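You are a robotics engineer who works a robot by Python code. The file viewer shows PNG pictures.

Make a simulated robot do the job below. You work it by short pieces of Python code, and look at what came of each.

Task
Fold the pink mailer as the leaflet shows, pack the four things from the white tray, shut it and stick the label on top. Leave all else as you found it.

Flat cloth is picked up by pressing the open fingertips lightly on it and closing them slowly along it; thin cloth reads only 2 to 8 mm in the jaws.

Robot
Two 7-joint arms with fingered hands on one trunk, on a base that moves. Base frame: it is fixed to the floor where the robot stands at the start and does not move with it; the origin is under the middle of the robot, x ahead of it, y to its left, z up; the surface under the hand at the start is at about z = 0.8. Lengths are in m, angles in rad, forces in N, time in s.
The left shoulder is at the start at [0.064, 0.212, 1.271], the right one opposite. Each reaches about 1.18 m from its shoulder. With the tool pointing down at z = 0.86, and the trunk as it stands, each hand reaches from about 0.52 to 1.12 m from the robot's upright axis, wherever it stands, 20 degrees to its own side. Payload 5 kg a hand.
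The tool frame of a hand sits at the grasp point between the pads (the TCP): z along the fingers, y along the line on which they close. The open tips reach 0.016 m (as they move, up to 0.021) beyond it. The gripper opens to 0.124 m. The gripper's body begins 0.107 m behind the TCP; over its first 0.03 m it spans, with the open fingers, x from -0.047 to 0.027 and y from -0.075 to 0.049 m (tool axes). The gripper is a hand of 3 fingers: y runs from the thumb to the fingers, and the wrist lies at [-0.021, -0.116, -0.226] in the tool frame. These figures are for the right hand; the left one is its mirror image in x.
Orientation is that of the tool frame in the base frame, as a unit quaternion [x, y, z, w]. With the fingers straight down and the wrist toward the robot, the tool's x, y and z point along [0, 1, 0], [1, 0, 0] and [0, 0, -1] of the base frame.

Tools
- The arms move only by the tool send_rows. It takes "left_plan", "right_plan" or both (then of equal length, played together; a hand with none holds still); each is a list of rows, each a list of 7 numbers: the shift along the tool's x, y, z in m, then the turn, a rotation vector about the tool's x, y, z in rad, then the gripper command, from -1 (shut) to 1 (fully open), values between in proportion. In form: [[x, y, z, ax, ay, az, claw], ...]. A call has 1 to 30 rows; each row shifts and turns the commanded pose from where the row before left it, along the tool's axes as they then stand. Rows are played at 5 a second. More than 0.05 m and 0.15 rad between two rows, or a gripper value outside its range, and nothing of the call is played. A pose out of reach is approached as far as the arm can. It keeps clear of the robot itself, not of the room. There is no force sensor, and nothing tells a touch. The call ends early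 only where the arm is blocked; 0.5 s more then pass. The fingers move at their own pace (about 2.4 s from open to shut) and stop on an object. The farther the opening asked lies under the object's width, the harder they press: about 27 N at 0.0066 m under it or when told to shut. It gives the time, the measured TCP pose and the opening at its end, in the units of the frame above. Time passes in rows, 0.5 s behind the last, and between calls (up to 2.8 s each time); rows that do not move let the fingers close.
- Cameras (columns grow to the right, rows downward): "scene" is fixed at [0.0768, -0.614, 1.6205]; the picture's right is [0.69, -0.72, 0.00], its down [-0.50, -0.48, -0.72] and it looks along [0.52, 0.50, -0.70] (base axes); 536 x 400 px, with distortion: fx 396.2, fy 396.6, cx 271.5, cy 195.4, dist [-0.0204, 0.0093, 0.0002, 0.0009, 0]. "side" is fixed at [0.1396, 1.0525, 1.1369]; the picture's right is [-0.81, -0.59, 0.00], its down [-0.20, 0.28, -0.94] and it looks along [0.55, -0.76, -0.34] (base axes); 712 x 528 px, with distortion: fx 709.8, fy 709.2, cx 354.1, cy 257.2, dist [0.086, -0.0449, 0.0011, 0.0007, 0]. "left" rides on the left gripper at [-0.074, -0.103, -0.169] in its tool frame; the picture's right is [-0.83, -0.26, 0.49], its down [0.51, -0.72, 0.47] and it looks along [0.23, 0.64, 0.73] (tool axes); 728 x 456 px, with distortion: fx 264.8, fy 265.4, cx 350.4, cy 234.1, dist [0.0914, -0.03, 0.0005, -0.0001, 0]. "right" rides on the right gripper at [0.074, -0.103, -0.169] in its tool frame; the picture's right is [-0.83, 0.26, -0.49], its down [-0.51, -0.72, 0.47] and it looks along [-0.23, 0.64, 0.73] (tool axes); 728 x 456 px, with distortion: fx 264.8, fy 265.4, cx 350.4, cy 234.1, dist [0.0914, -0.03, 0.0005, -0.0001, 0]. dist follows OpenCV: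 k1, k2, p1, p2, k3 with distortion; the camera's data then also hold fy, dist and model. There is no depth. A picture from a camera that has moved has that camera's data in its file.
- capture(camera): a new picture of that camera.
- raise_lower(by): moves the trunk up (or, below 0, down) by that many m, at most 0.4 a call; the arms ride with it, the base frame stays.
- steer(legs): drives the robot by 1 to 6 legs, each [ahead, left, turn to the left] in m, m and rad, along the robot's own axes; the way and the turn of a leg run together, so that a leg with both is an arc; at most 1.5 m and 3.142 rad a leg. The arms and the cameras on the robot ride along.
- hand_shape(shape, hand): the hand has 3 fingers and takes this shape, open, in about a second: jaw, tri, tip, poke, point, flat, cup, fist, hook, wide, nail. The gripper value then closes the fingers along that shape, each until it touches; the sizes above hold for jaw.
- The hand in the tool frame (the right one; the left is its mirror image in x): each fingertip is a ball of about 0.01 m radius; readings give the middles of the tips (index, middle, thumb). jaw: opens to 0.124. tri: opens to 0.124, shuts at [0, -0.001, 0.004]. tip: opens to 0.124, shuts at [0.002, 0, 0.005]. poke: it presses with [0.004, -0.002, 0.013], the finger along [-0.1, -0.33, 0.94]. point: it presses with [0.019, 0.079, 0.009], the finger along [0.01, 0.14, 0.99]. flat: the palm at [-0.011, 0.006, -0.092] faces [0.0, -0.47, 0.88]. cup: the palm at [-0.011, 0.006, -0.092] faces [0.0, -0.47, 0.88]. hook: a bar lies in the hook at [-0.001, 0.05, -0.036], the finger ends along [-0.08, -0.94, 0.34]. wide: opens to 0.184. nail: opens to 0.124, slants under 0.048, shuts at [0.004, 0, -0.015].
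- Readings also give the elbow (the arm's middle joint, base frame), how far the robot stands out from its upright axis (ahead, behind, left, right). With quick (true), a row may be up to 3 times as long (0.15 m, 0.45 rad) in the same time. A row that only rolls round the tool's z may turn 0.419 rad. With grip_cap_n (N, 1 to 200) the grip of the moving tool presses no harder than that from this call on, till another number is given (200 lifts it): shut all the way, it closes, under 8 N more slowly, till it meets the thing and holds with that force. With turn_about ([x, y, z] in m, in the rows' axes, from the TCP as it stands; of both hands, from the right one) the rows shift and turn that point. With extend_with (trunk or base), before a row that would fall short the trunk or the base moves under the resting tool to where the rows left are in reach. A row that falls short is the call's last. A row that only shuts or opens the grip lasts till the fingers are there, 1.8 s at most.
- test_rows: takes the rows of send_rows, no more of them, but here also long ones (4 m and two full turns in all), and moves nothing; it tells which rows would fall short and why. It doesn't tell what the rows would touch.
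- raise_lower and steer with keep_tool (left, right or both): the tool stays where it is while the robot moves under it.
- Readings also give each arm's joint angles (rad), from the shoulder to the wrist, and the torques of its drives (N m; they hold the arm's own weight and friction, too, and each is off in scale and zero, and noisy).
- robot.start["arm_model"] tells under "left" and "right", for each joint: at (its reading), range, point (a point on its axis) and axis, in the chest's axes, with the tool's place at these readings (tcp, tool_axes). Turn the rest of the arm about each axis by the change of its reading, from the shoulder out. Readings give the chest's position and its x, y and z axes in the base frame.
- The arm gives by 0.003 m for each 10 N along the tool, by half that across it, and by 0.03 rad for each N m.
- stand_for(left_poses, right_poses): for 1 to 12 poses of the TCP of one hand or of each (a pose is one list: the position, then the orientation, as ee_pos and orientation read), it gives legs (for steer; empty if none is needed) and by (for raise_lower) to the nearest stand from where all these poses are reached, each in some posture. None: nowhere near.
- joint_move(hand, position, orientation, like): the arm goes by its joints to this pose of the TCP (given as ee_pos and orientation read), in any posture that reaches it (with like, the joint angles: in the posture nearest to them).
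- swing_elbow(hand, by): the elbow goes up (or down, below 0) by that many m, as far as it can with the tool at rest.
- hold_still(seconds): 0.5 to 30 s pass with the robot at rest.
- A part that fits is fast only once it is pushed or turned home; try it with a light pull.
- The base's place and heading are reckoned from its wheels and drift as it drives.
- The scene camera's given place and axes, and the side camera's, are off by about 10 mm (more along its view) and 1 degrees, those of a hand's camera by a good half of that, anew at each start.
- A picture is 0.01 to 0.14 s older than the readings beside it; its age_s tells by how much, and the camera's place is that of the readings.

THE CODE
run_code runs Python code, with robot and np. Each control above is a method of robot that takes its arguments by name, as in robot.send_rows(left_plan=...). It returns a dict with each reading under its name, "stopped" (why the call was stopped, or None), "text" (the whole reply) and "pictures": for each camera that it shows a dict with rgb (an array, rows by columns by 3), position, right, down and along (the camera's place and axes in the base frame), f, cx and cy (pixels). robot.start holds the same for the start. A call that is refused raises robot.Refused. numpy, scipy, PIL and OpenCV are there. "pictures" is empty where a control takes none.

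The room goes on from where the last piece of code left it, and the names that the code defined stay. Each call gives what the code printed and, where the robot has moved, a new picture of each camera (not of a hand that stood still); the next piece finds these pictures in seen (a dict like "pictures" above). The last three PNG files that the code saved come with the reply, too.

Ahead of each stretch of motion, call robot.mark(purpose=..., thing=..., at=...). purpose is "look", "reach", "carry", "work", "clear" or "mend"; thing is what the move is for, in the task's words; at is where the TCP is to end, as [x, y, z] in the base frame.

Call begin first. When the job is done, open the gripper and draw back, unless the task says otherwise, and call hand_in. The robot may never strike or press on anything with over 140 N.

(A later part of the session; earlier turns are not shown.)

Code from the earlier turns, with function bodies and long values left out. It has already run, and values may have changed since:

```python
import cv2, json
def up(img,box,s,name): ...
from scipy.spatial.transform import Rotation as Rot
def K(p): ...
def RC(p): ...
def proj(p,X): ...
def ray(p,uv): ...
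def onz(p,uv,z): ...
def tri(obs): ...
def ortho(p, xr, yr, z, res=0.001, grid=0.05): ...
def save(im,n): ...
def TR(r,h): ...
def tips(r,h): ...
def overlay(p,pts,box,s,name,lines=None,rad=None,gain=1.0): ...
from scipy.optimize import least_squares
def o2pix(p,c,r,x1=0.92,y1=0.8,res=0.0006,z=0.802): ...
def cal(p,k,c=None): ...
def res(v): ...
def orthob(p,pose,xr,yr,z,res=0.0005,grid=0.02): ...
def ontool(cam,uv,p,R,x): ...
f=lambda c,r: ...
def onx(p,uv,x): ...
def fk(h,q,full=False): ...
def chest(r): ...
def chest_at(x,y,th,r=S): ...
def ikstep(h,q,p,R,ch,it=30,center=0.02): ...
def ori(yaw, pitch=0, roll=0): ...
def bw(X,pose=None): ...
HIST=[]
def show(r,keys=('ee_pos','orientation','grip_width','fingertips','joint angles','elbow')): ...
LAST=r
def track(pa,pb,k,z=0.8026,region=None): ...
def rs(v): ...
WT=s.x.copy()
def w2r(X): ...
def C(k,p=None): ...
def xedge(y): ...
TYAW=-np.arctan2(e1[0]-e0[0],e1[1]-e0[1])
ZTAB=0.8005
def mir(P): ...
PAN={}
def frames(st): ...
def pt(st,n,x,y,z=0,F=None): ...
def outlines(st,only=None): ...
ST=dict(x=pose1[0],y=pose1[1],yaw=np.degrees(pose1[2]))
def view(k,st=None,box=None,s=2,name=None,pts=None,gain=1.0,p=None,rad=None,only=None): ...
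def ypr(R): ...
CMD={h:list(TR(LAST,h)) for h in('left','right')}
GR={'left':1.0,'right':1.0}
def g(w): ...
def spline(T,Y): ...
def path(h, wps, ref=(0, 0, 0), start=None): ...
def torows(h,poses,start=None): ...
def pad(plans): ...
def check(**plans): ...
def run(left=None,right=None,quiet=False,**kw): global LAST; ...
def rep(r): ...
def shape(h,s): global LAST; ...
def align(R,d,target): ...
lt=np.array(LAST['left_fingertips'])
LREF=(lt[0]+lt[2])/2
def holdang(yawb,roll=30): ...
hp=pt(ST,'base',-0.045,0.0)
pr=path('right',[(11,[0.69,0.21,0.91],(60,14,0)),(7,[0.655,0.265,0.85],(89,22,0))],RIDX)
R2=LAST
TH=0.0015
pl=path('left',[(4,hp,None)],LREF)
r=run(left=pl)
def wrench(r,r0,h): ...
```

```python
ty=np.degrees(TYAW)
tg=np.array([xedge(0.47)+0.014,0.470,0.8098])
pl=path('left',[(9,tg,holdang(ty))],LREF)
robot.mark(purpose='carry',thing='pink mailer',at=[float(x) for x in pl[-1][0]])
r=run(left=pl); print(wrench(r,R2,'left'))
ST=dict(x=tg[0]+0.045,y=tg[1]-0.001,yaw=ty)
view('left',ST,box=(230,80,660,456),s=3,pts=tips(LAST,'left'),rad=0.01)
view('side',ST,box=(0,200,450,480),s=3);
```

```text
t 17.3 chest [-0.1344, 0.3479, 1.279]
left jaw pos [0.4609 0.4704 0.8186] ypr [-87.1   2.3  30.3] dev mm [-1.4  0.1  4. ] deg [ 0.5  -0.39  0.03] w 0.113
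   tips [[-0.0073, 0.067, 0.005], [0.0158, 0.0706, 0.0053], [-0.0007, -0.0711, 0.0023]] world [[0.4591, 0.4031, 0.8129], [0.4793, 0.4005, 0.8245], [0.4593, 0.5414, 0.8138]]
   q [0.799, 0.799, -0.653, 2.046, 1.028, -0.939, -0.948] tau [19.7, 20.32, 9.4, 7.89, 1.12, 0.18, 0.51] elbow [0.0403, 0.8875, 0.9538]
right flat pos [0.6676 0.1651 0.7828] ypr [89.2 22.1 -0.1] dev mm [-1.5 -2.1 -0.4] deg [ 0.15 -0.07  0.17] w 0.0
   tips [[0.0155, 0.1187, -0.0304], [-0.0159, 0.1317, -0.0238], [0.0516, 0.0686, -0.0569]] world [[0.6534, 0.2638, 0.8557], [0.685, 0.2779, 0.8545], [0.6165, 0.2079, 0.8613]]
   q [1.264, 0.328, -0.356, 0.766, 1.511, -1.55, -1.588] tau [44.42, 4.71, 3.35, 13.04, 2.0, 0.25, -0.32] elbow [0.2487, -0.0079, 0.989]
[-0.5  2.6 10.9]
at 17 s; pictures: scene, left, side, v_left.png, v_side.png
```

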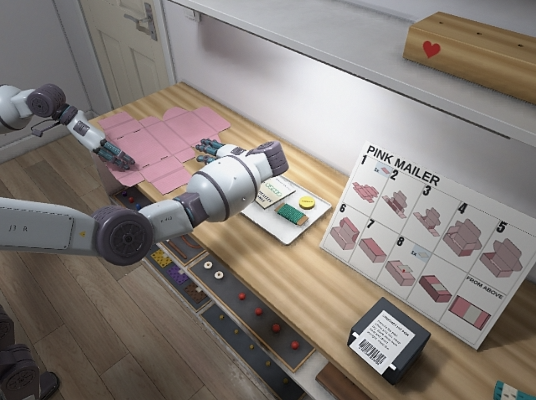

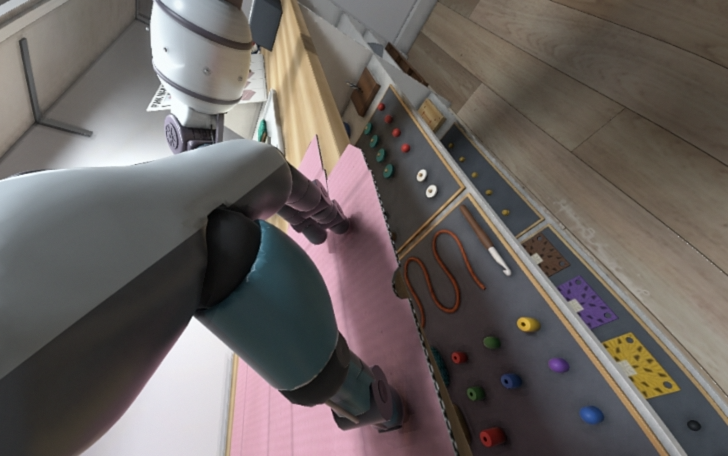

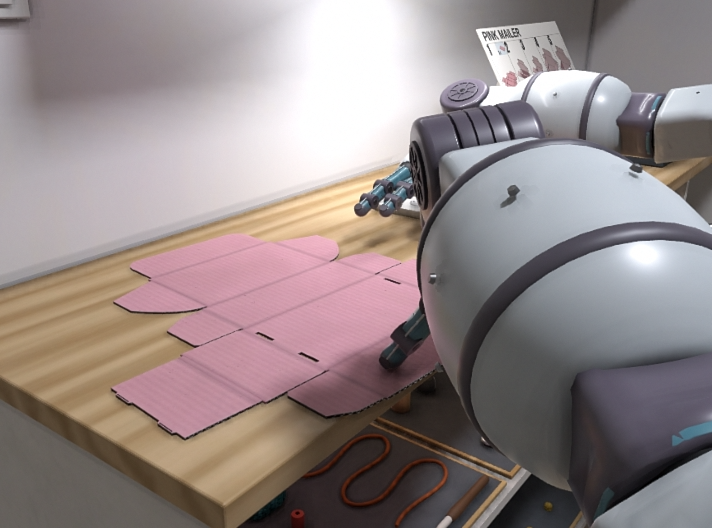

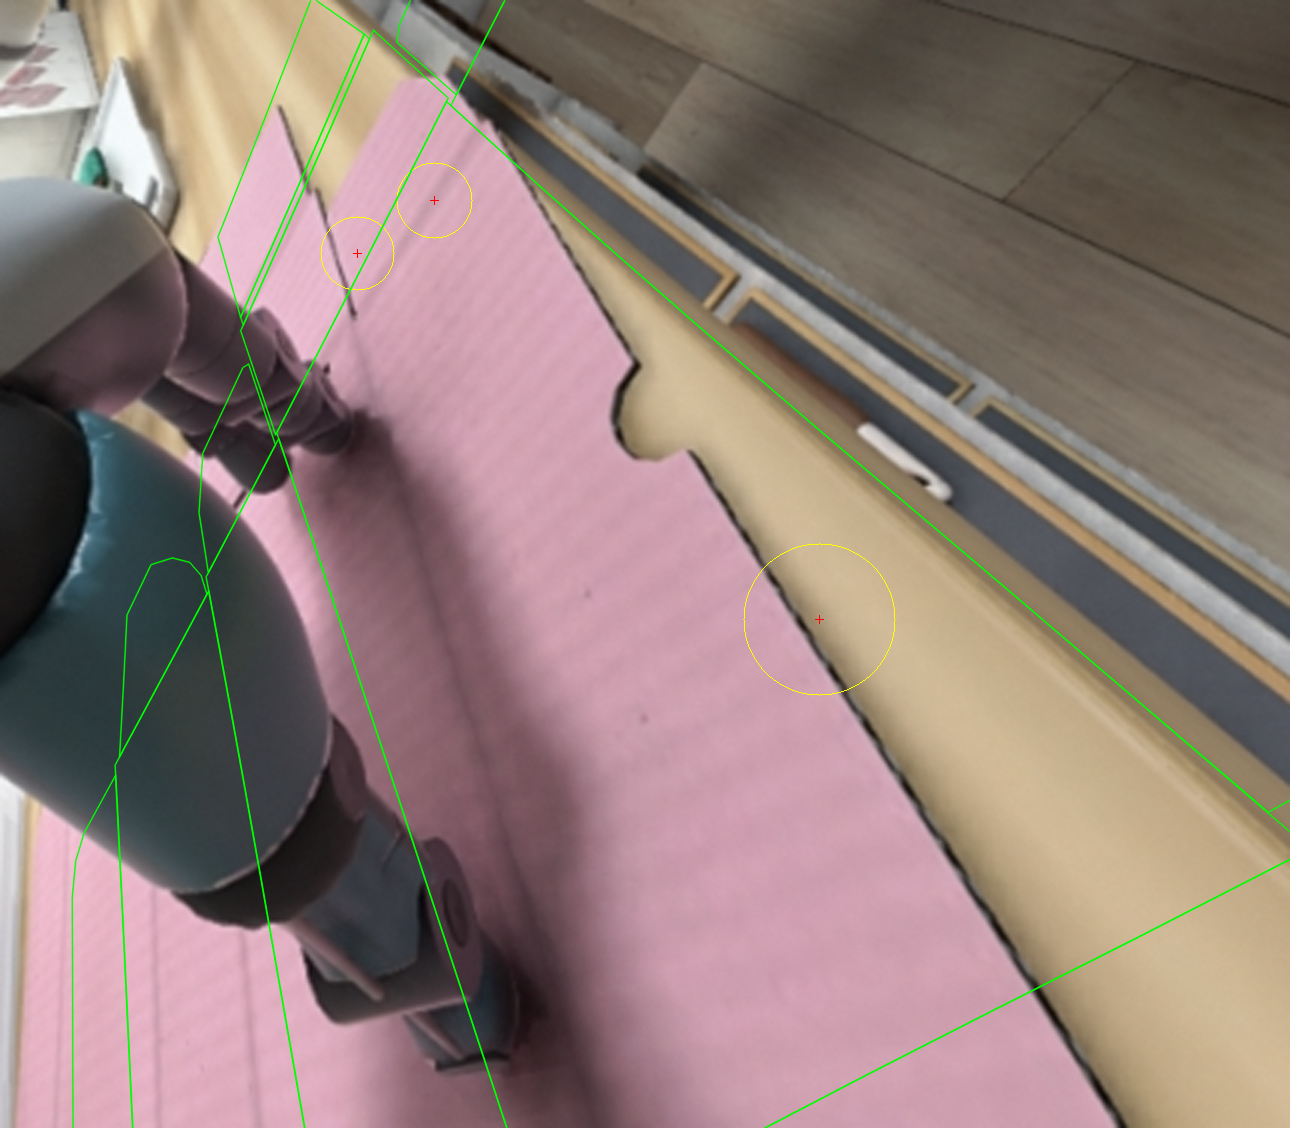

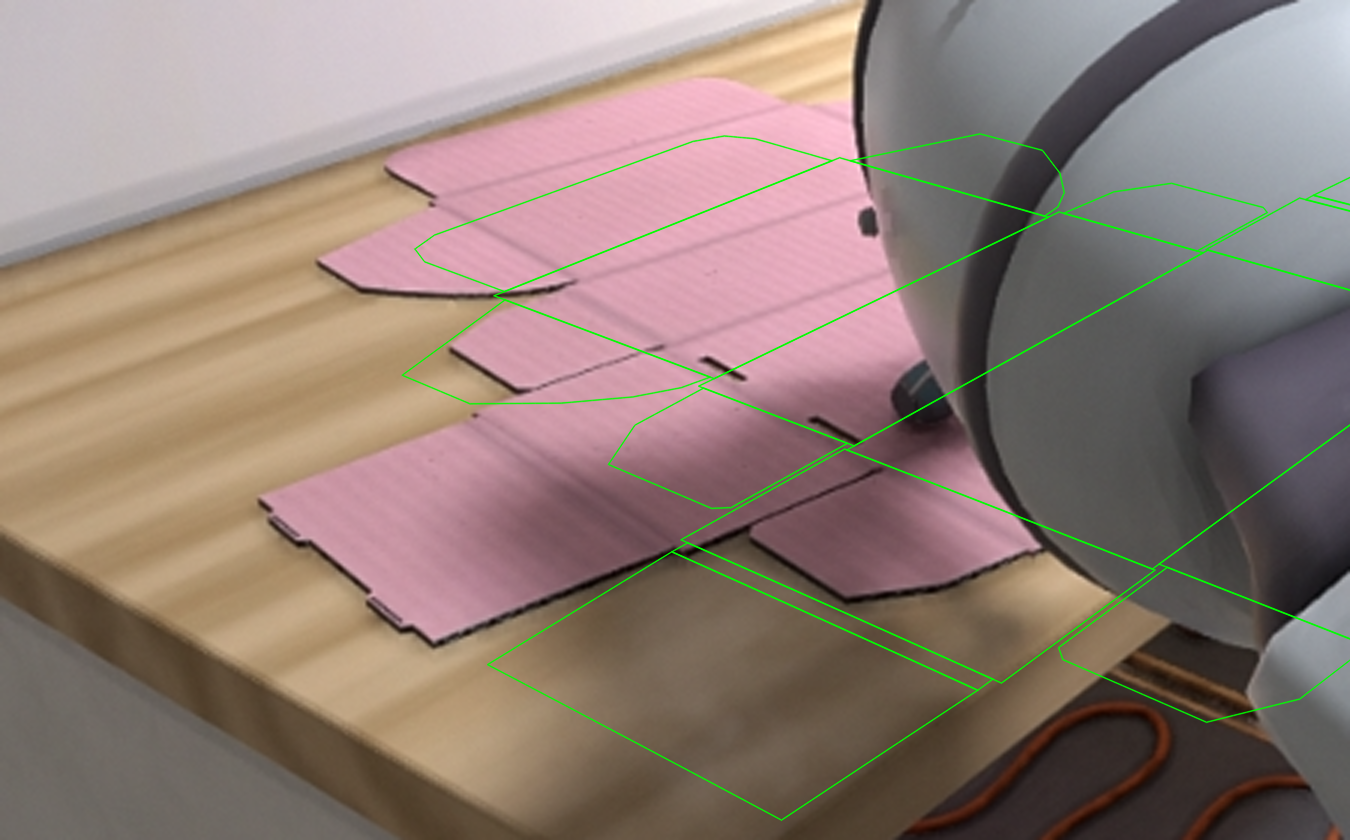

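```python
PIC=dict(seen)
def snap(*ks):
    for k in ks or('left','right','side','scene'): PIC[k]=robot.capture(camera=k)['pictures'][k]
def C(k,p=None):
    p=(PIC[k] if p is None else p); q=cal(p,k)
    if k in('side','scene'):
        Rz=Rot.from_euler('z',WT[2]).as_matrix()
        q['position']=w2r(q['position'])
        for a in('right','down','along'): q[a]=Rz@q[a]
    return q
def fit(st,free,ob,prior=None):
    def f(v):
        s=dict(st); s.update(zip(free,v)); F=frames(s)
        out=[proj(C(k),pt(s,n,x,y,0.0005,F))[0]-uv for k,n,x,y,uv in ob]
        out=list(np.ravel(out))
        for a,sg in (prior or {}).items(): out.append((s[a]-st.get(a,0))/sg)
        return np.array(out)
    sol=least_squares(f,[st.get(a,0)+1e-6 for a in free],loss='soft_l1',x_scale=[0.001 if a in 'xyz' and len(a)==1 else 1 for a in free])
    s=dict(st); s.update(zip(free,[float(x) for x in sol.x])); print({a:round(s[a],4) for a in free},'res',np.round(sol.fun,1).tolist()); return s
def pink(img):
    f=img.astype(np.float32)+3; s=f.sum(2)
    return np.minimum((f[...,0]-f[...,1])/s/0.05,(f[...,2]-f[...,1])/s/0.02)
def efit(st,free,ks,panels=None,rng=(10,6,3,3),prior=None,verbose=True):
    # fit to the pink outline, where it stands against something that is not pink
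    s=dict(st); PM={k:cv2.GaussianBlur(np.clip(pink(PIC[k]['rgb']),-0.5,1.2),(0,0),0.7) for k in ks}; CC={k:C(k) for k in ks}
    from scipy.ndimage import map_coordinates as mc
    for R_ in rng:
        F=frames(s); OB=[]
        for k in ks:
            H_,W_=PM[k].shape; mask=np.zeros((H_,W_),np.uint8)
            for L in outlines(s):
                Ld=np.concatenate([np.linspace(L[i],L[i+1],6) for i in range(len(L)-1)]); uv=proj(CC[k],Ld); uv=uv[uv[:,0]>-5000]
                if len(uv)>2: cv2.fillPoly(mask,[np.int32(np.round(np.clip(uv,-3000,3000)*8))],1,shift=3)
            for n,(par,hp_,ax,ol) in PAN.items():
                if panels and n not in panels: continue
                Rn,tn=F[n]; ol=np.array(ol+[ol[0]])
                for a,b in zip(ol[:-1],ol[1:]):
                    m=int(np.linalg.norm(b-a)/0.006)
                    if m<1: continue
                    P=np.c_[a+(b-a)*((np.arange(m)+0.5)/m)[:,None],np.zeros(m)]
                    side=np.sign((CC[k]['position']-(Rn@P[0]+tn))@Rn[:,2]); P[:,2]=side*TH/2
                    uv=proj(CC[k],P@Rn.T+tn); uv2=proj(CC[k],(P+np.r_[b-a,0]*0.01)@Rn.T+tn)
                    for Pi,u,u2 in zip(P,uv,uv2):
                        if not(R_+4<u[0]<W_-R_-5 and R_+4<u[1]<H_-R_-5): continue
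                        d=u2-u; d/=np.linalg.norm(d)+1e-12; nr=np.array([d[1],-d[0]])
                        ia=mask[int(round(u[1]+3*nr[1])),int(round(u[0]+3*nr[0]))]; ib=mask[int(round(u[1]-3*nr[1])),int(round(u[0]-3*nr[0]))]
                        if ia==ib: continue
                        if ia: nr=-nr
                        t=np.arange(-R_-2,R_+2.01,0.25); v=mc(PM[k],[u[1]+t*nr[1],u[0]+t*nr[0]],order=1)
                        cr=np.where((v[:-1]>0.45)&(v[1:]<=0.45))[0]
                        if len(cr)!=1 or v[0]<0.6 or v[-1]>0.3: continue
                        i=cr[0]; OB.append((k,n,Pi,u+nr*(t[i]+0.25*(v[i]-0.45)/(v[i]-v[i+1])),nr))
        grp={}
        for k,n,Pi,u,nr in OB: grp.setdefault((k,n),[]).append(np.r_[Pi,u,nr])
        grp={a:np.array(b) for a,b in grp.items()}
        def f(v):
            s2=dict(s); s2.update(zip(free,v)); F=frames(s2); out=[]
            for (k,n),A in grp.items(): out+=list(((proj(CC[k],A[:,:3]@F[n][0].T+F[n][1])-A[:,3:5])*A[:,5:7]).sum(1))
            for a in free: out.append((s2[a]-st.get(a,0))/((prior or {}).get(a,0.01 if a in('x','y','z') else 10)))
            return np.array(out)
        sol=least_squares(f,[s.get(a,0)+1e-6 for a in free],loss='cauchy',f_scale=max(1,R_/3),x_scale=[0.001 if a in('x','y','z') else 1 for a in free])
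        s.update(zip(free,[float(x) for x in sol.x]))
    if verbose: print({a:round(s[a],4) for a in free},'n',len(OB),'med',round(float(np.median(np.abs(sol.fun))),2),{k[0][:2]+':'+k[1]:len(v) for k,v in grp.items()})
    return s
snap()
ST=fit(ST,['x','y','yaw'],[('side','innerL',-.0557,.2587,(186,438)),('side','innerL',.0557,.2587,(111,389)),('side','dustL',.2245,.161,(113,301)),('side','base',.0325,.1015,(265,336)),('side','base',-.0325,.1015,(309,356))])
ST=efit(ST,['x','y','yaw','front'],['side','left','right'])
view('left',ST,box=(230,80,660,456),s=3,pts=tips(LAST,'left'),rad=0.01)
view('side',ST,box=(50,170,500,450),s=3); view('right',ST,box=(120,0,450,260),s=4,pts=np.r_[tips(LAST,'left'),tips(LAST,'right')],rad=0.01)
def tobox(X,st=None,n='base'):
    R,t=frames(st or ST)[n]; return (np.asarray(X)-t)@R
print(np.round(tobox(tips(LAST,'left')),4))
```

```text
{'x': 0.5574, 'y': 0.4681, 'yaw': -6.4495} res [-0.1, -0.2, 0.8, -1.0, -0.2, 0.8, -0.2, 0.2, -0.2, 1.0]
{'x': 0.5553, 'y': 0.4703, 'yaw': -7.0615, 'front': 0.6375} n 497 med 0.65 {'si:front': 13, 'si:back': 2, 'si:lid': 5, 'si:tuck': 47, 'si:ebL': 12, 'si:efL': 17, 'si:dustL': 25, 'si:sideL': 8, 'si:spineL': 2, 'si:innerL': 38, 'si:ebR': 18, 'si:dustR': 28, 'si:sideR': 5, 'si:spineR': 3, 'si:innerR': 1, 'le:front': 30, 'le:tuck': 20, 'le:efR': 15, 'le:sideR': 8, 'le:spineR': 6, 'le:innerR': 27, 'ri:front': 16, 'ri:efL': 17, 'ri:sideL': 10, 'ri:spineL': 4, 'ri:innerL': 41, 'ri:ebR': 17, 'ri:efR': 16, 'ri:sideR': 6, 'ri:spineR': 2, 'ri:innerR': 38}
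[[-0.0872 -0.0785  0.0117]
 [-0.0669 -0.0786  0.0232]
 [-0.104   0.0587  0.0125]]
at 19 s; pictures: v_left.png, v_side.png, v_right.png
```

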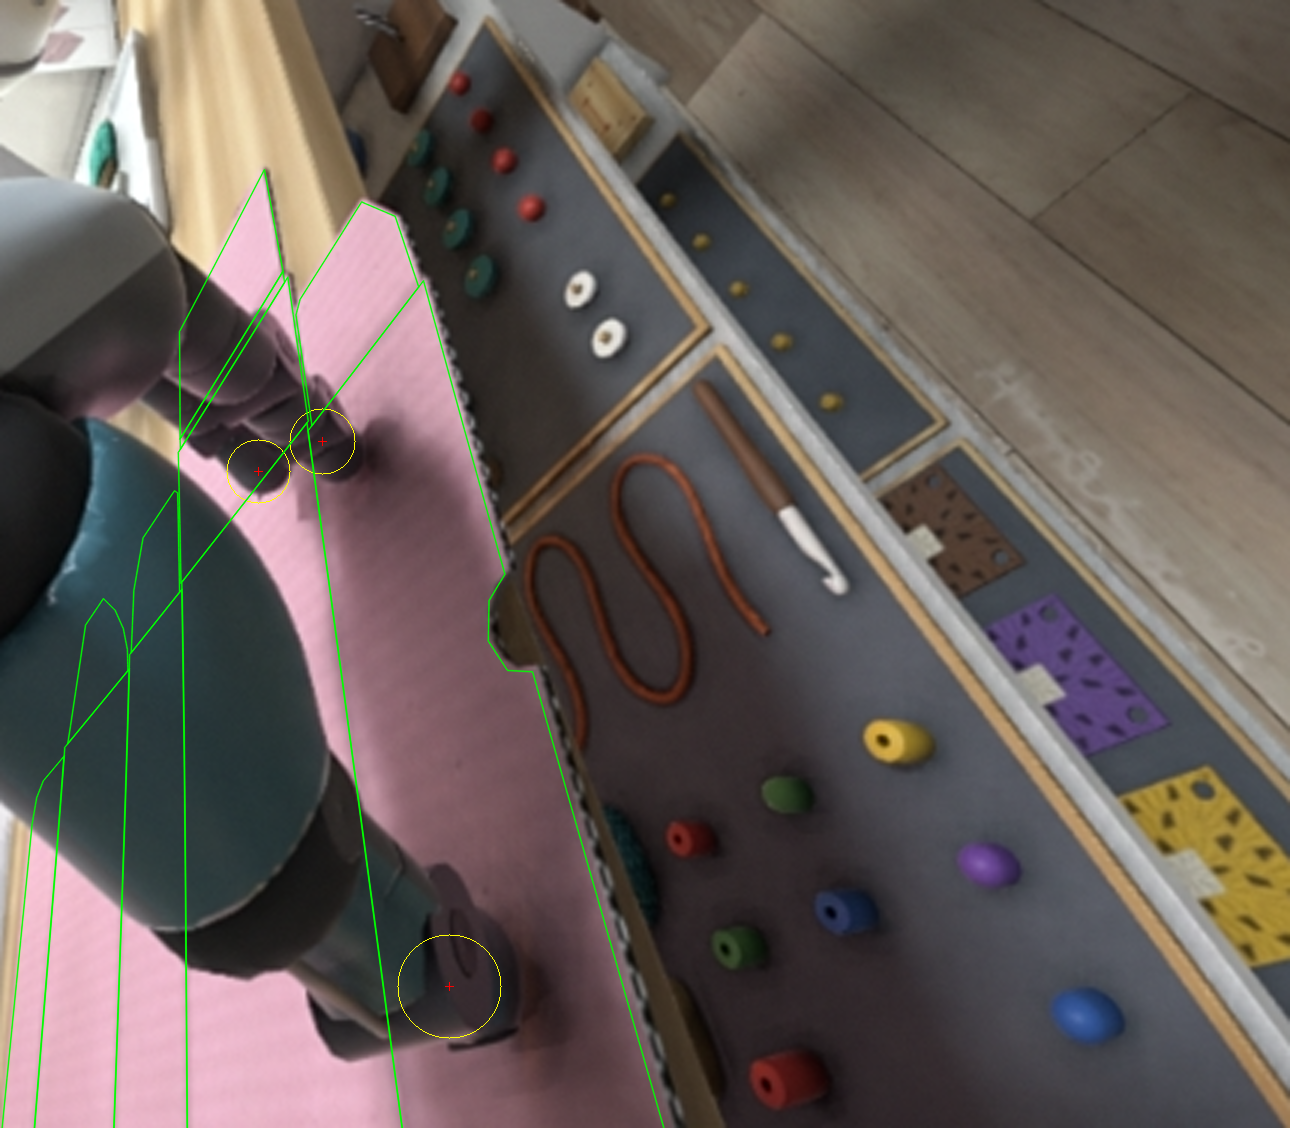

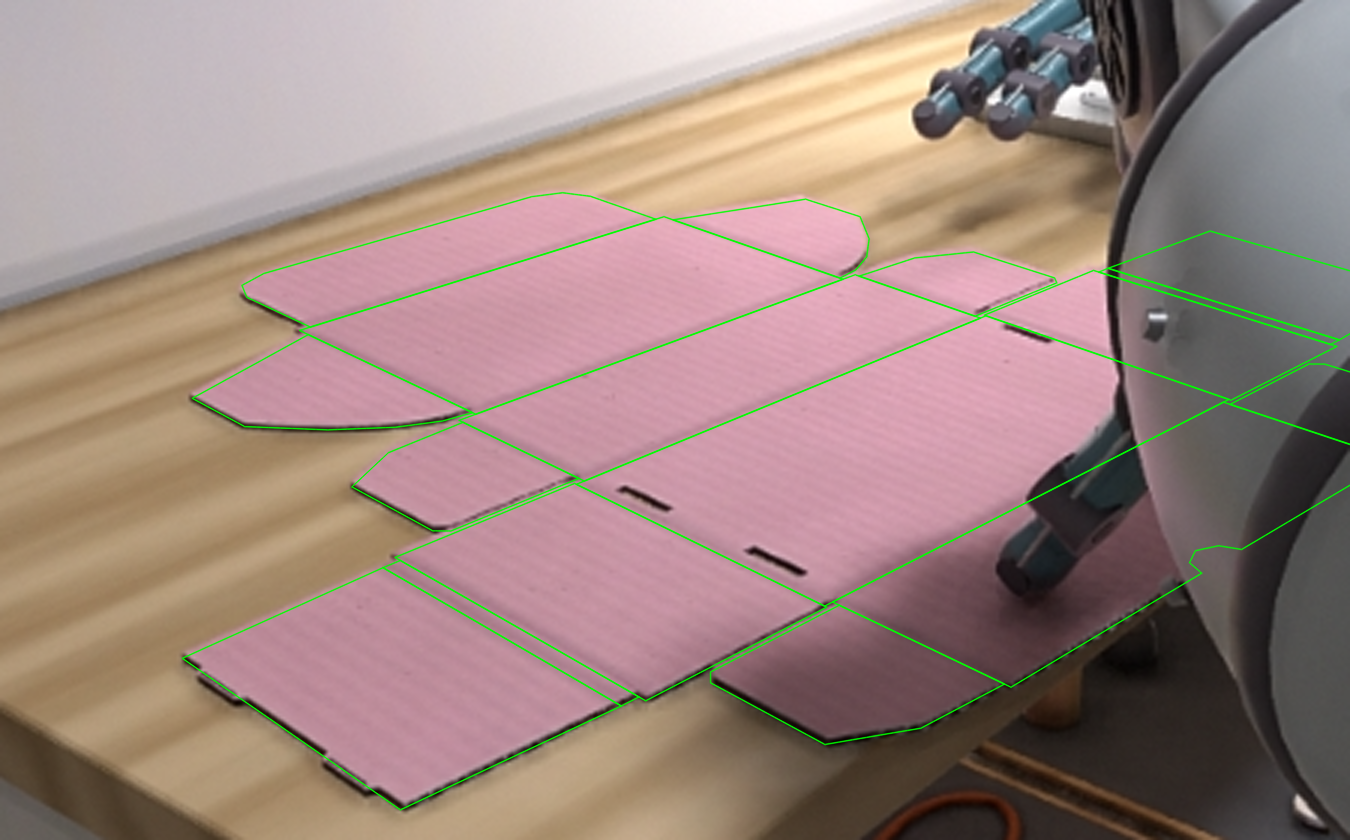

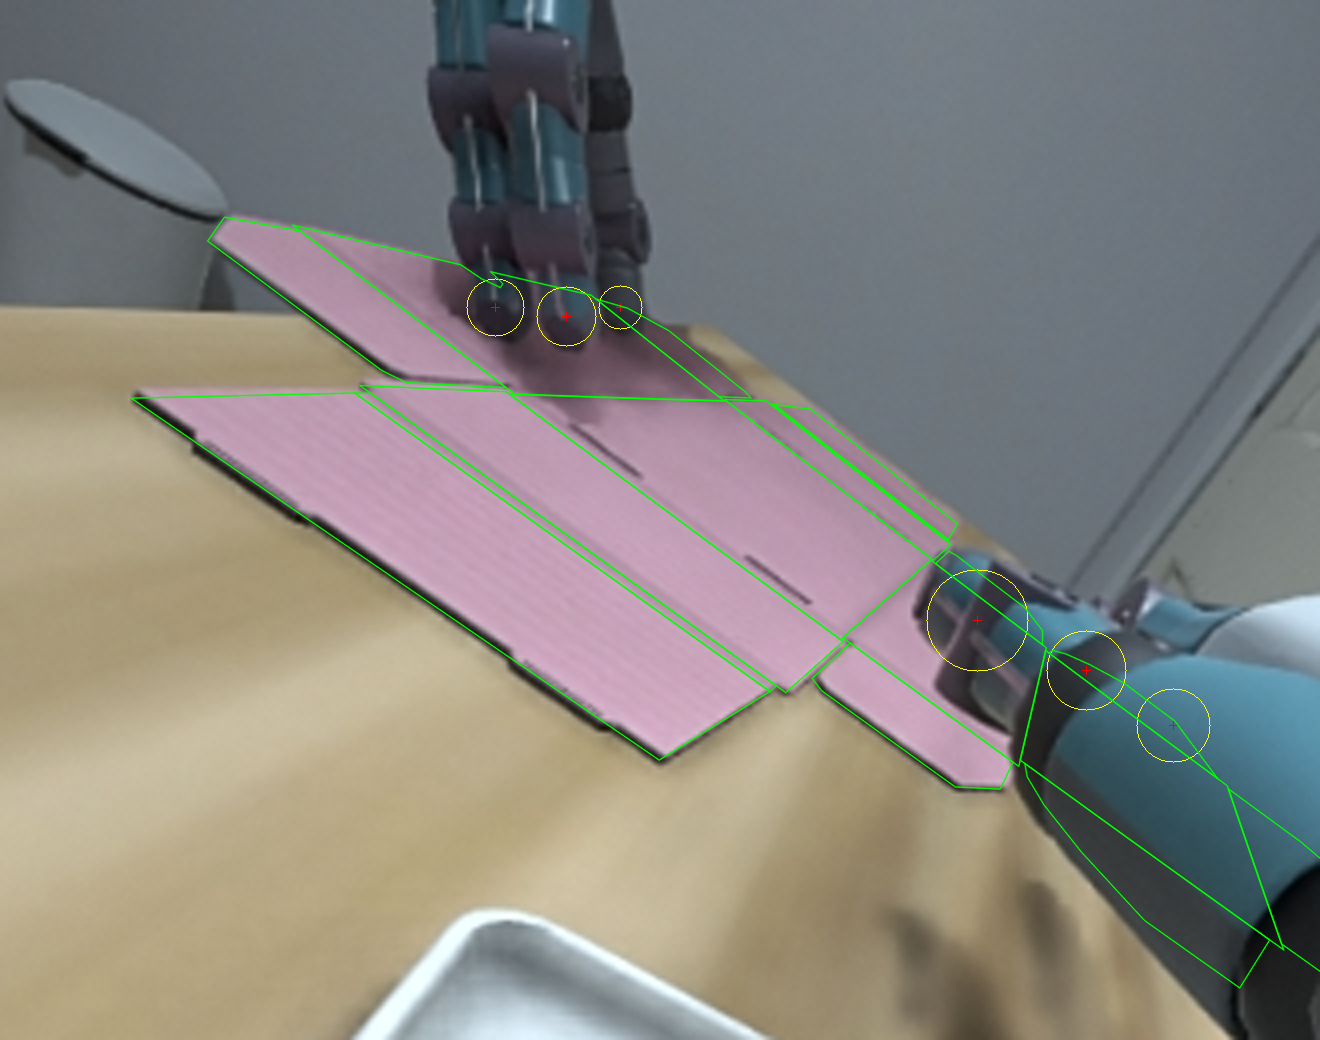

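```python
ST['front']=0
rt=np.array(LAST['right_fingertips']); RIDX=rt[0]
def B(x,y,z,st=None):
    s=st or ST; return bw([x,y,z+ZTAB-0.8],[s['x'],s['y'],np.radians(s['yaw'])])
def level(R,d):
    v=R@d; return align(R,d,[v[0],v[1],0])
aR=ypr(level(ori(86,19,0),rt[1]-rt[0])); print(aR)
LTH=np.array([0.0002,-0.0713,0.0021])
aL=np.array([ST['yaw']-8,52,0])
pr=path('right',[(9,B(0.03,-0.085,0.04),aR),(7,B(0.022,-0.055,0.0125),aR),(2,B(0.022,-0.055,0.0095),aR)],RIDX)
p0=CMD['left'][0]+CMD['left'][1]@LTH
pl=path('left',[(2,p0+[-0.005,-0.003,0.022],ypr(CMD['left'][1])+[4,3,-1]),(9,B(-0.175,0.0,0.03),(-36,36,9)),(5,B(-0.168,-0.027,-0.02),aL),(2,B(-0.15,-0.027,-0.024),aL)],LTH)
check(left=pl,right=pr)
for p,R,_ in pl: print(np.round(tobox(p+lt@R.T),3).tolist())
def arc(n,th,rho,y,st=None,off=0.011):
    # centre of a fingertip on the outer face of the front (n=-1) or back (n=1) wall
    t=np.radians(th); return B(n*(0.0615+rho*np.cos(t)+off*np.sin(t)),y,TH/2+rho*np.sin(t)-off*np.cos(t),st)
pl2=path('left',[(2,B(-0.133,-0.027,-0.022),None),(2,arc(-1,12,0.067,-0.027),None),(2,arc(-1,38,0.062,-0.027),None),(2,arc(-1,64,0.06,-0.027),None),(2,arc(-1,88,0.06,-0.027),None),(2,arc(-1,110,0.06,-0.027),None),(2,arc(-1,126,0.06,-0.027),None)],LTH,start=pl[-1])
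check(left=pl+pl2,right=pr)
```

```text
[85.96333176 20.3906224  -3.02072795]
left rows 18 max step 0.014 turn 0.123 ik err 0.0000 margin 0.25 elbow [-0.22  0.63  0.81] q [ 0.13  0.16 -0.15  2.14  0.25 -0.27 -0.14]
right rows 18 max step 0.020 turn 0.012 ik err 0.0000 margin 0.48 elbow [ 0.16 -0.02  0.91] q [ 1.02  0.37 -0.57  1.26  1.52 -1.21 -1.3 ]
every row is in reach
left fingertips at the last pose, as now bent (base frame): [[0.482, 0.431, 0.878], [0.492, 0.453, 0.886], [0.403, 0.459, 0.778]]
right fingertips at the last pose, as now bent (base frame): [[0.569, 0.412, 0.808], [0.601, 0.423, 0.808], [0.53, 0.359, 0.814]]
[[-0.086, -0.084, 0.024], [-0.065, -0.079, 0.035], [-0.104, 0.058, 0.021]]
[[-0.085, -0.086, 0.037], [-0.064, -0.08, 0.048], [-0.107, 0.055, 0.031]]
[[-0.085, -0.088, 0.042], [-0.064, -0.081, 0.053], [-0.111, 0.052, 0.031]]
[[-0.085, -0.09, 0.049], [-0.064, -0.081, 0.059], [-0.119, 0.047, 0.03]]
[[-0.086, -0.092, 0.057], [-0.065, -0.082, 0.065], [-0.129, 0.041, 0.03]]
[[-0.086, -0.093, 0.065], [-0.067, -0.081, 0.073], [-0.14, 0.035, 0.03]]
[[-0.087, -0.093, 0.074], [-0.068, -0.078, 0.081], [-0.15, 0.027, 0.03]]
[[-0.087, -0.09, 0.084], [-0.07, -0.073, 0.089], [-0.16, 0.02, 0.03]]
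[[-0.087, -0.086, 0.093], [-0.071, -0.068, 0.097], [-0.168, 0.013, 0.03]]
[[-0.086, -0.081, 0.101], [-0.072, -0.061, 0.105], [-0.173, 0.006, 0.03]]
[[-0.084, -0.075, 0.109], [-0.072, -0.054, 0.112], [-0.175, -0.0, 0.029]]
[[-0.081, -0.069, 0.112], [-0.07, -0.046, 0.114], [-0.174, -0.006, 0.024]]
[[-0.079, -0.061, 0.109], [-0.071, -0.038, 0.11], [-0.173, -0.013, 0.013]]
[[-0.08, -0.054, 0.103], [-0.074, -0.03, 0.103], [-0.171, -0.019, -0.001]]
[[-0.081, -0.049, 0.096], [-0.077, -0.025, 0.095], [-0.17, -0.024, -0.014]]
[[-0.081, -0.048, 0.09], [-0.077, -0.024, 0.089], [-0.168, -0.027, -0.021]]
[[-0.072, -0.049, 0.088], [-0.068, -0.024, 0.086], [-0.159, -0.027, -0.023]]
[[-0.063, -0.048, 0.086], [-0.059, -0.024, 0.085], [-0.15, -0.027, -0.025]]
left rows 32 max step 0.016 turn 0.123 ik err 0.0000 margin 0.25 elbow [-0.08  0.62  0.8 ] q [ 0.43  0.15 -0.19  2.06  0.16 -0.48  0.  ]
right rows 32 max step 0.020 turn 0.012 ik err 0.0000 margin 0.48 elbow [ 0.17 -0.03  0.92] q [ 1.04  0.4  -0.62  1.26  1.56 -1.18 -1.3 ]
every row is in reach
left fingertips at the last pose, as now bent (base frame): [[0.596, 0.416, 0.959], [0.607, 0.439, 0.965], [0.517, 0.445, 0.858]]
right fingertips at the last pose, as now bent (base frame): [[0.569, 0.412, 0.808], [0.601, 0.424, 0.808], [0.53, 0.359, 0.814]]
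at 22 s; pictures: scene, side
```

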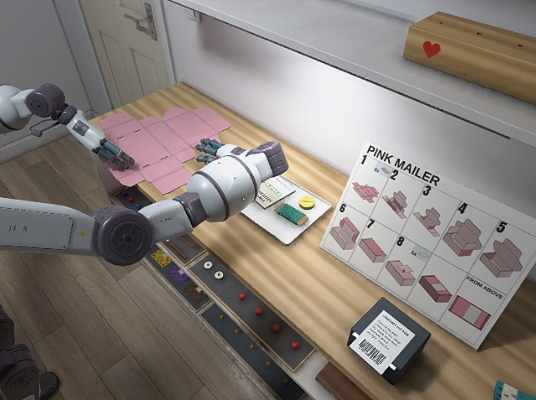

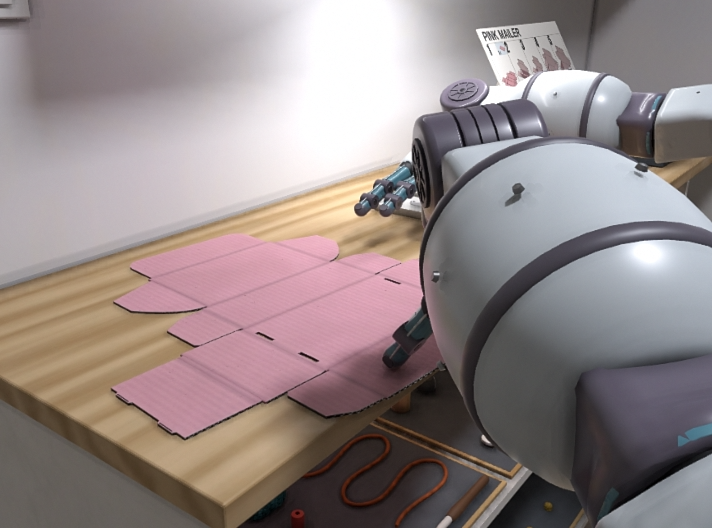

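```python
import re,ast
def sync(h):
    # the commanded pose as test_rows tells it (nothing moves)
    global LAST
    rs=np.random.RandomState(1); D=[];O=[]
    for i in range(8):
        d=rs.uniform(-0.08,0.08,3)
        t=robot.test_rows(**{h+'_plan':[[float(d[0]),float(d[1]),float(d[2]),0,0,0,GR[h]]]})['text']
        m=re.search(h+r' fingertips at the last pose[^:]*: (\[\[.*?\]\])',t)
        if m and 'every row is in reach' in t: D.append(d);O.append(np.array(ast.literal_eval(m.group(1))))
    tp=np.array(LAST[h+'_fingertips']); p,R=CMD[h]
    def f(v):
        R2=Rot.from_rotvec(v[3:]).as_matrix()@R
        return np.concatenate([(p+v[:3]+(d+tp)@R2.T-o).ravel() for d,o in zip(D,O)])*1000
    s=least_squares(f,np.zeros(6),x_scale=0.001); print(h,'offset',np.round(s.x,4),'rms',np.round(np.std(s.fun),2))
    CMD[h]=[p+s.x[:3],Rot.from_rotvec(s.x[3:]).as_matrix()@R]
sync('right'); sync('left')
aR=ypr(level(ori(86,10,0),rt[1]-rt[0])); print(aR)
pr=path('right',[(9,B(0.03,-0.085,0.04),aR),(7,B(0.022,-0.055,0.0125),aR),(2,B(0.022,-0.055,0.0080),aR)],RIDX)
p0=CMD['left'][0]+CMD['left'][1]@LTH
pl=path('left',[(2,p0+[-0.005,-0.003,0.022],ypr(CMD['left'][1])+[4,3,-1]),(9,B(-0.175,0.0,0.03),(-36,36,9)),(5,B(-0.168,-0.027,-0.02),aL),(2,B(-0.15,-0.027,-0.024),aL)],LTH)
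robot.mark(purpose='reach',thing='front wall of the pink mailer',at=[float(x) for x in pl[-1][0]])
R3=LAST
r=run(left=pl,right=pr); snap()
ST=efit(ST,['x','y','yaw','front'],['side','left','right'])
print(np.round(tobox(tips(LAST,'left')),4),np.round(tobox(tips(LAST,'right')),4))
```

```text
right offset [-0.0007 -0.0009 -0.0016 -0.      0.0026  0.0037] rms 0.59
left offset [-0.0018 -0.0033 -0.0001  0.0012  0.0029 -0.0025] rms 0.99
[85.8387807  12.86956942 -6.42993064]
t 29.1 chest [-0.1344, 0.3468, 1.2785]
left jaw pos [0.4454 0.4531 0.8334] ypr [-15.3  51.8   0. ] dev mm [ 1.5  2.4 -0.6] deg [ 0.06  0.21 -0.2 ] w 0.1173
   tips [[-0.0075, 0.0713, 0.004], [0.0163, 0.0721, 0.005], [0.0008, -0.072, 0.002]] world [[0.489, 0.4334, 0.8869], [0.4965, 0.456, 0.8869], [0.4042, 0.4652, 0.7756]]
   q [0.133, 0.145, -0.14, 2.136, 0.318, -0.279, -0.211] tau [8.37, 7.05, 2.5, 16.87, 0.4, 2.23, -0.02] elbow [-0.2177, 0.6225, 0.8037]
right flat pos [0.5837 0.3038 0.7563] ypr [85.8 13.3 -6.7] dev mm [-0.4  1.   1.8] deg [ 0.37 -0.27 -0.04] w 0.0
   tips [[0.0158, 0.1188, -0.0303], [-0.0146, 0.1323, -0.0247], [0.0516, 0.0686, -0.0569]] world [[0.5695, 0.4138, 0.8108], [0.601, 0.426, 0.812], [0.5283, 0.3618, 0.8209]]
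   q [0.984, 0.316, -0.456, 1.367, 1.264, -1.306, -1.223] tau [33.43, 0.54, 5.0, 11.89, 1.51, 0.78, -0.32] elbow [0.1554, 0.0025, 0.8975]
{'x': 0.5559, 'y': 0.468, 'yaw': -7.0433, 'front': -0.5016} n 649 med 0.77 {'si:front': 30, 'si:back': 2, 'si:lid': 5, 'si:tuck': 47, 'si:ebL': 13, 'si:efL': 17, 'si:dustL': 24, 'si:sideL': 7, 'si:spineL': 3, 'si:innerL': 40, 'si:ebR': 8, 'si:efR': 8, 'si:dustR': 29, 'si:sideR': 3, 'si:spineR': 3, 'si:innerR': 7, 'le:front': 27, 'le:lid': 6, 'le:tuck': 36, 'le:efL': 5, 'le:sideL': 6, 'le:spineL': 11, 'le:innerL': 37, 'le:ebR': 3, 'le:efR': 13, 'le:dustR': 1, 'le:sideR': 9, 'le:spineR': 8, 'le:innerR': 39, 'ri:front': 30, 'ri:lid': 2, 'ri:tuck': 1, 'ri:ebL': 4, 'ri:efL': 18, 'ri:dustL': 5, 'ri:sideL': 12, 'ri:spineL': 4, 'ri:innerL': 41, 'ri:ebR': 13, 'ri:efR': 17, 'ri:dustR': 16, 'ri:sideR': 5, 'ri:spineR': 1, 'ri:innerR': 33}
[[-0.0621 -0.0425  0.0857]
 [-0.0575 -0.0191  0.0857]
 [-0.1502 -0.0214 -0.0257]] [[ 0.0202 -0.052   0.0096]
 [ 0.0499 -0.0362  0.0108]
 [-0.0143 -0.1088  0.0197]]
at 29 s; pictures: scene, right, left, side
```

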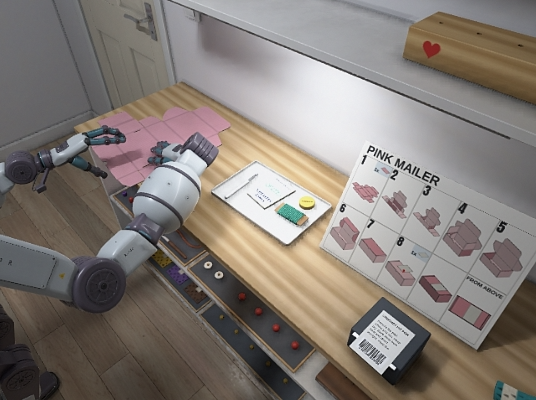

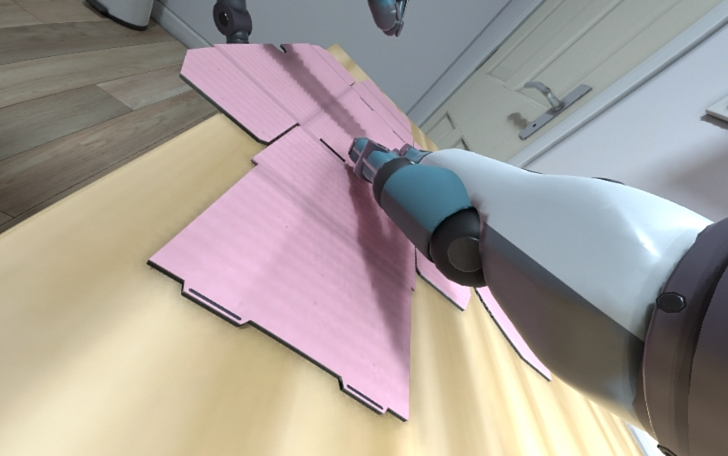

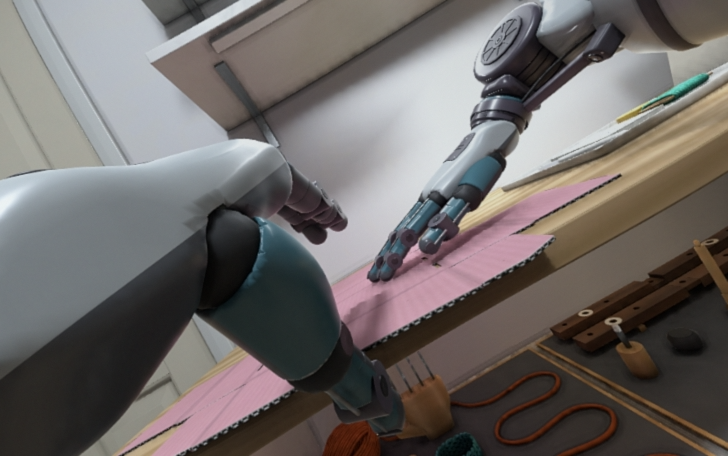

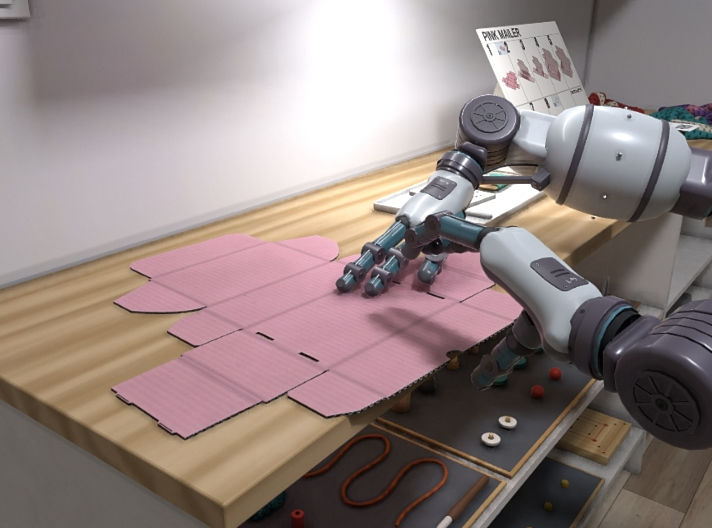

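```python
sync('left')
yy=-0.031
pl=path('left',[(2,B(-0.133,yy,-0.023),None),(2,arc(-1,12,0.067,yy),None),(2,arc(-1,38,0.062,yy),None),(2,arc(-1,64,0.06,yy),None)],LTH)
robot.mark(purpose='work',thing='front wall of the pink mailer',at=[float(x) for x in pl[-1][0]])
r=run(left=pl); snap()
ST['front']=64
ST=efit(ST,['x','y','yaw','front','tilt','efL','efR'],['side','left','right'])
view('side',ST,box=(90,170,560,450),s=3);
```

```text
left offset [-0.0001  0.0019 -0.0005 -0.0004 -0.001   0.0037] rms 0.29
t 33.7 chest [-0.1349, 0.3469, 1.2785]
left jaw pos [0.4935 0.4383 0.9081] ypr [-15.2  51.4   0.1] dev mm [-2.4  0.1  0.2] deg [ 0.28  0.61 -0.35] w 0.1183
   tips [[-0.0075, 0.0713, 0.004], [0.0163, 0.0721, 0.005], [0.0001, -0.0714, 0.0032]] world [[0.5375, 0.4185, 0.9613], [0.5449, 0.4411, 0.9614], [0.453, 0.4495, 0.8503]]
   q [0.286, 0.072, -0.124, 2.182, 0.269, -0.501, -0.19] tau [15.43, 3.7, 1.29, 16.82, 0.58, 2.73, 0.07] elbow [-0.1467, 0.5894, 0.7918]
right flat pos [0.5872 0.3038 0.7568] ypr [84.7 14.4 -6. ] dev mm [3.1 1.  2.3] deg [ 1.59  0.26 -0.95] w 0.0
   tips [[0.014, 0.1194, -0.0311], [-0.015, 0.1312, -0.0227], [0.0531, 0.0693, -0.0574]] world [[0.577, 0.4131, 0.8149], [0.6075, 0.4238, 0.8128], [0.5318, 0.3619, 0.8237]]
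   q [0.981, 0.314, -0.445, 1.367, 1.272, -1.3, -1.216] tau [30.86, 1.38, 2.33, 10.89, 0.41, -0.87, -0.64] elbow [0.1502, 0.0005, 0.8962]
{'x': 0.5643, 'y': 0.4673, 'yaw': -7.4007, 'front': 48.5657, 'tilt': -0.0665, 'efL': 11.5017, 'efR': 9.5997} n 346 med 0.73 {'si:back': 2, 'si:lid': 5, 'si:tuck': 47, 'si:ebL': 13, 'si:dustL': 25, 'si:sideL': 3, 'si:spineL': 1, 'si:innerL': 17, 'si:ebR': 5, 'si:dustR': 29, 'si:sideR': 1, 'si:spineR': 3, 'si:innerR': 12, 'le:lid': 3, 'le:tuck': 46, 'le:ebL': 12, 'le:ebR': 6, 'le:dustR': 1, 'le:sideR': 1, 'le:innerR': 10, 'ri:lid': 2, 'ri:tuck': 2, 'ri:ebL': 1, 'ri:efL': 10, 'ri:dustL': 5, 'ri:sideL': 8, 'ri:spineL': 3, 'ri:innerL': 22, 'ri:ebR': 11, 'ri:efR': 7, 'ri:dustR': 8, 'ri:sideR': 6, 'ri:spineR': 2, 'ri:innerR': 17}
at 34 s; pictures: scene, right, left, side, v_side.png
```

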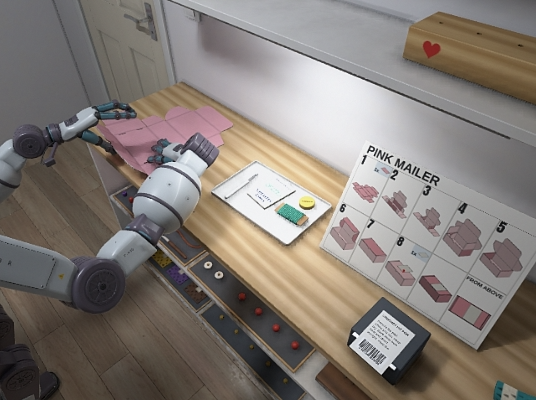

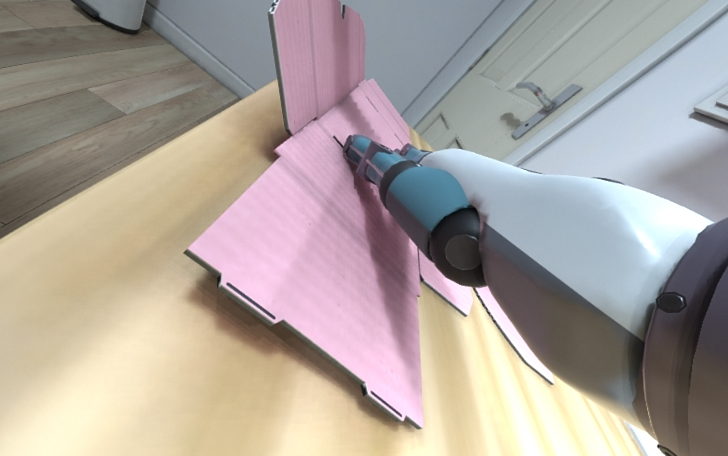

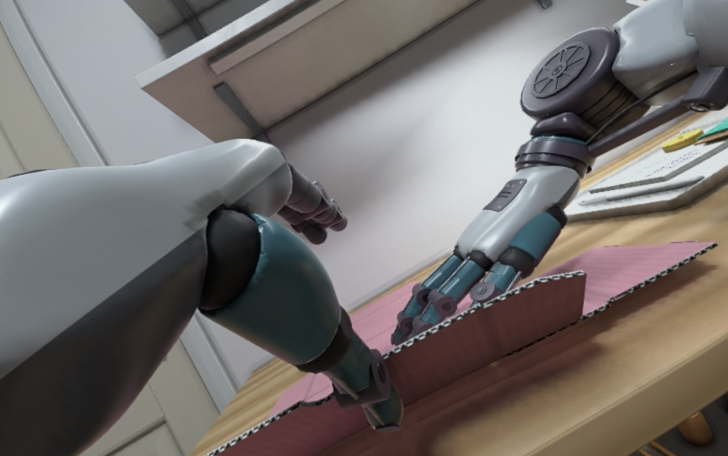

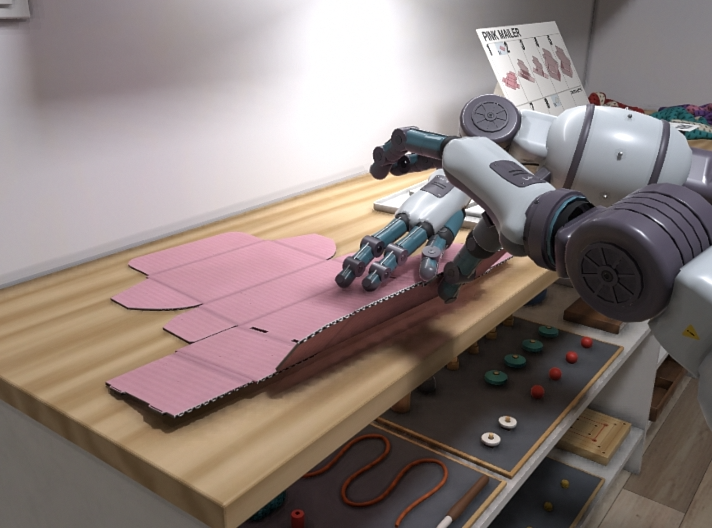

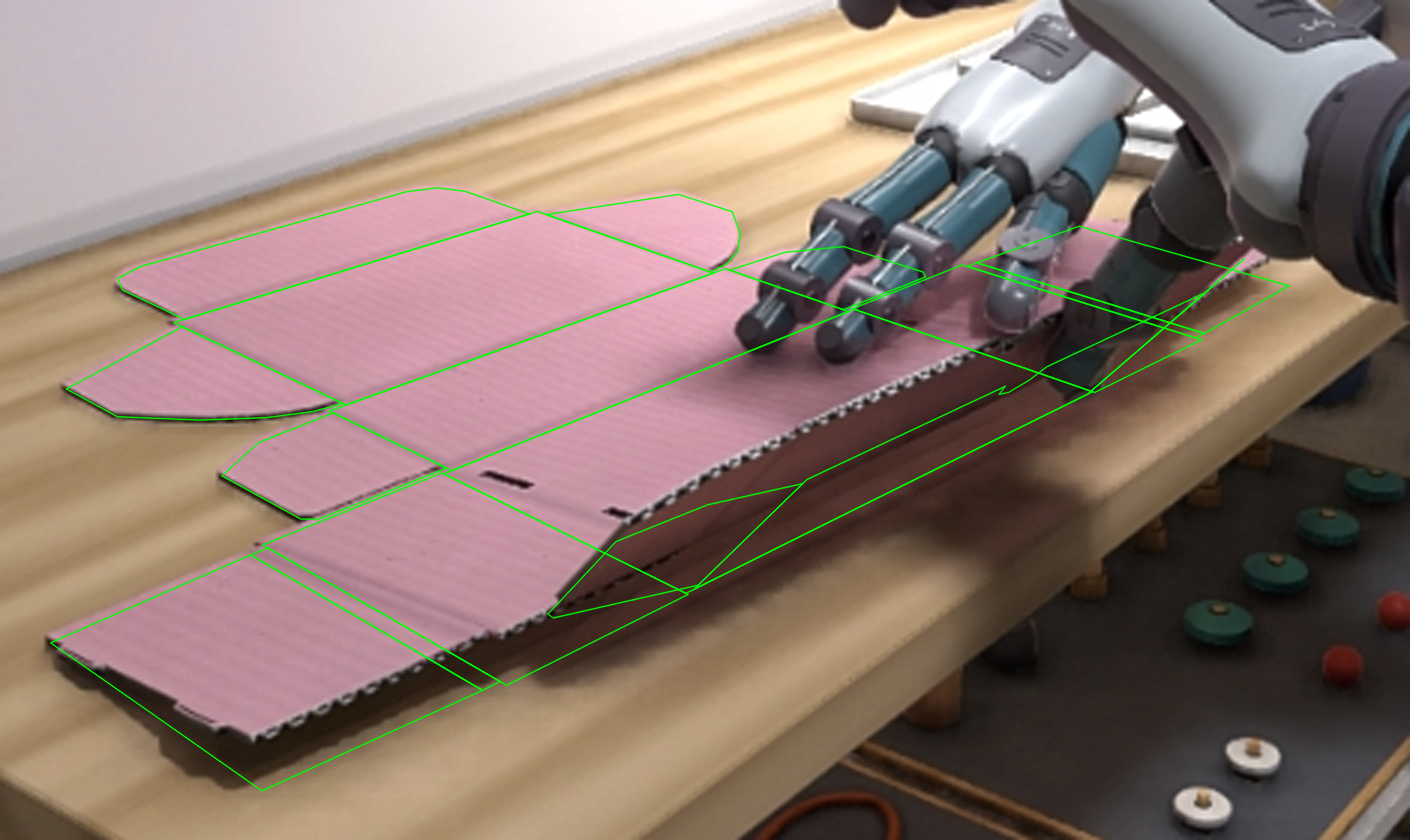

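```python
s=dict(ST,tilt=-8,z=0.0085,back=8,front=45,efL=0,efR=0)
s=efit(s,['x','y','yaw','front','tilt','z','back','sideL','sideR'],['side','left','right'],rng=(14,8,4,3))
ST=s
view('side',ST,box=(90,170,560,450),s=3); view('left',ST,box=(200,200,728,456),s=2.6,pts=np.r_[tips(LAST,'left'),tips(LAST,'right')],rad=0.01); view('right',ST,box=(150,0,600,456),s=2.5)
print(np.round(tobox(tips(LAST,'left'),n='front'),4),np.round(tobox(tips(LAST,'right')),4))
print(wrench(LAST,HIST[-2],'right'),wrench(LAST,HIST[-2],'left'))
```

```text
{'x': 0.5646, 'y': 0.4668, 'yaw': -7.7501, 'front': 36.7826, 'tilt': -8.3879, 'z': 0.0087, 'back': 8.3278, 'sideL': -0.8114, 'sideR': 0.6251} n 492 med 0.8 {'si:base': 4, 'si:front': 5, 'si:back': 2, 'si:lid': 5, 'si:tuck': 47, 'si:ebL': 13, 'si:efL': 1, 'si:dustL': 24, 'si:sideL': 9, 'si:spineL': 3, 'si:innerL': 40, 'si:ebR': 5, 'si:efR': 8, 'si:dustR': 28, 'si:sideR': 7, 'si:spineR': 4, 'si:innerR': 11, 'le:base': 5, 'le:front': 7, 'le:lid': 4, 'le:tuck': 46, 'le:ebL': 12, 'le:ebR': 6, 'le:dustR': 1, 'le:sideR': 3, 'le:spineR': 1, 'le:innerR': 35, 'ri:front': 9, 'ri:lid': 2, 'ri:tuck': 2, 'ri:ebL': 1, 'ri:efL': 17, 'ri:dustL': 5, 'ri:sideL': 8, 'ri:spineL': 5, 'ri:innerL': 42, 'ri:ebR': 11, 'ri:efR': 8, 'ri:dustR': 7, 'ri:sideR': 5, 'ri:spineR': 1, 'ri:innerR': 33}
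[[-0.134  -0.0516  0.1291]
 [-0.131  -0.0281  0.1322]
 [-0.1172 -0.0322 -0.0115]] [[ 0.0186 -0.0516  0.0078]
 [ 0.0473 -0.0368  0.0099]
 [-0.0202 -0.1084  0.0109]]
[4.2 3.6 4.2] [-9.6  4.2 -0.8]
at 34 s; pictures: v_side.png, v_left.png, v_right.png
```

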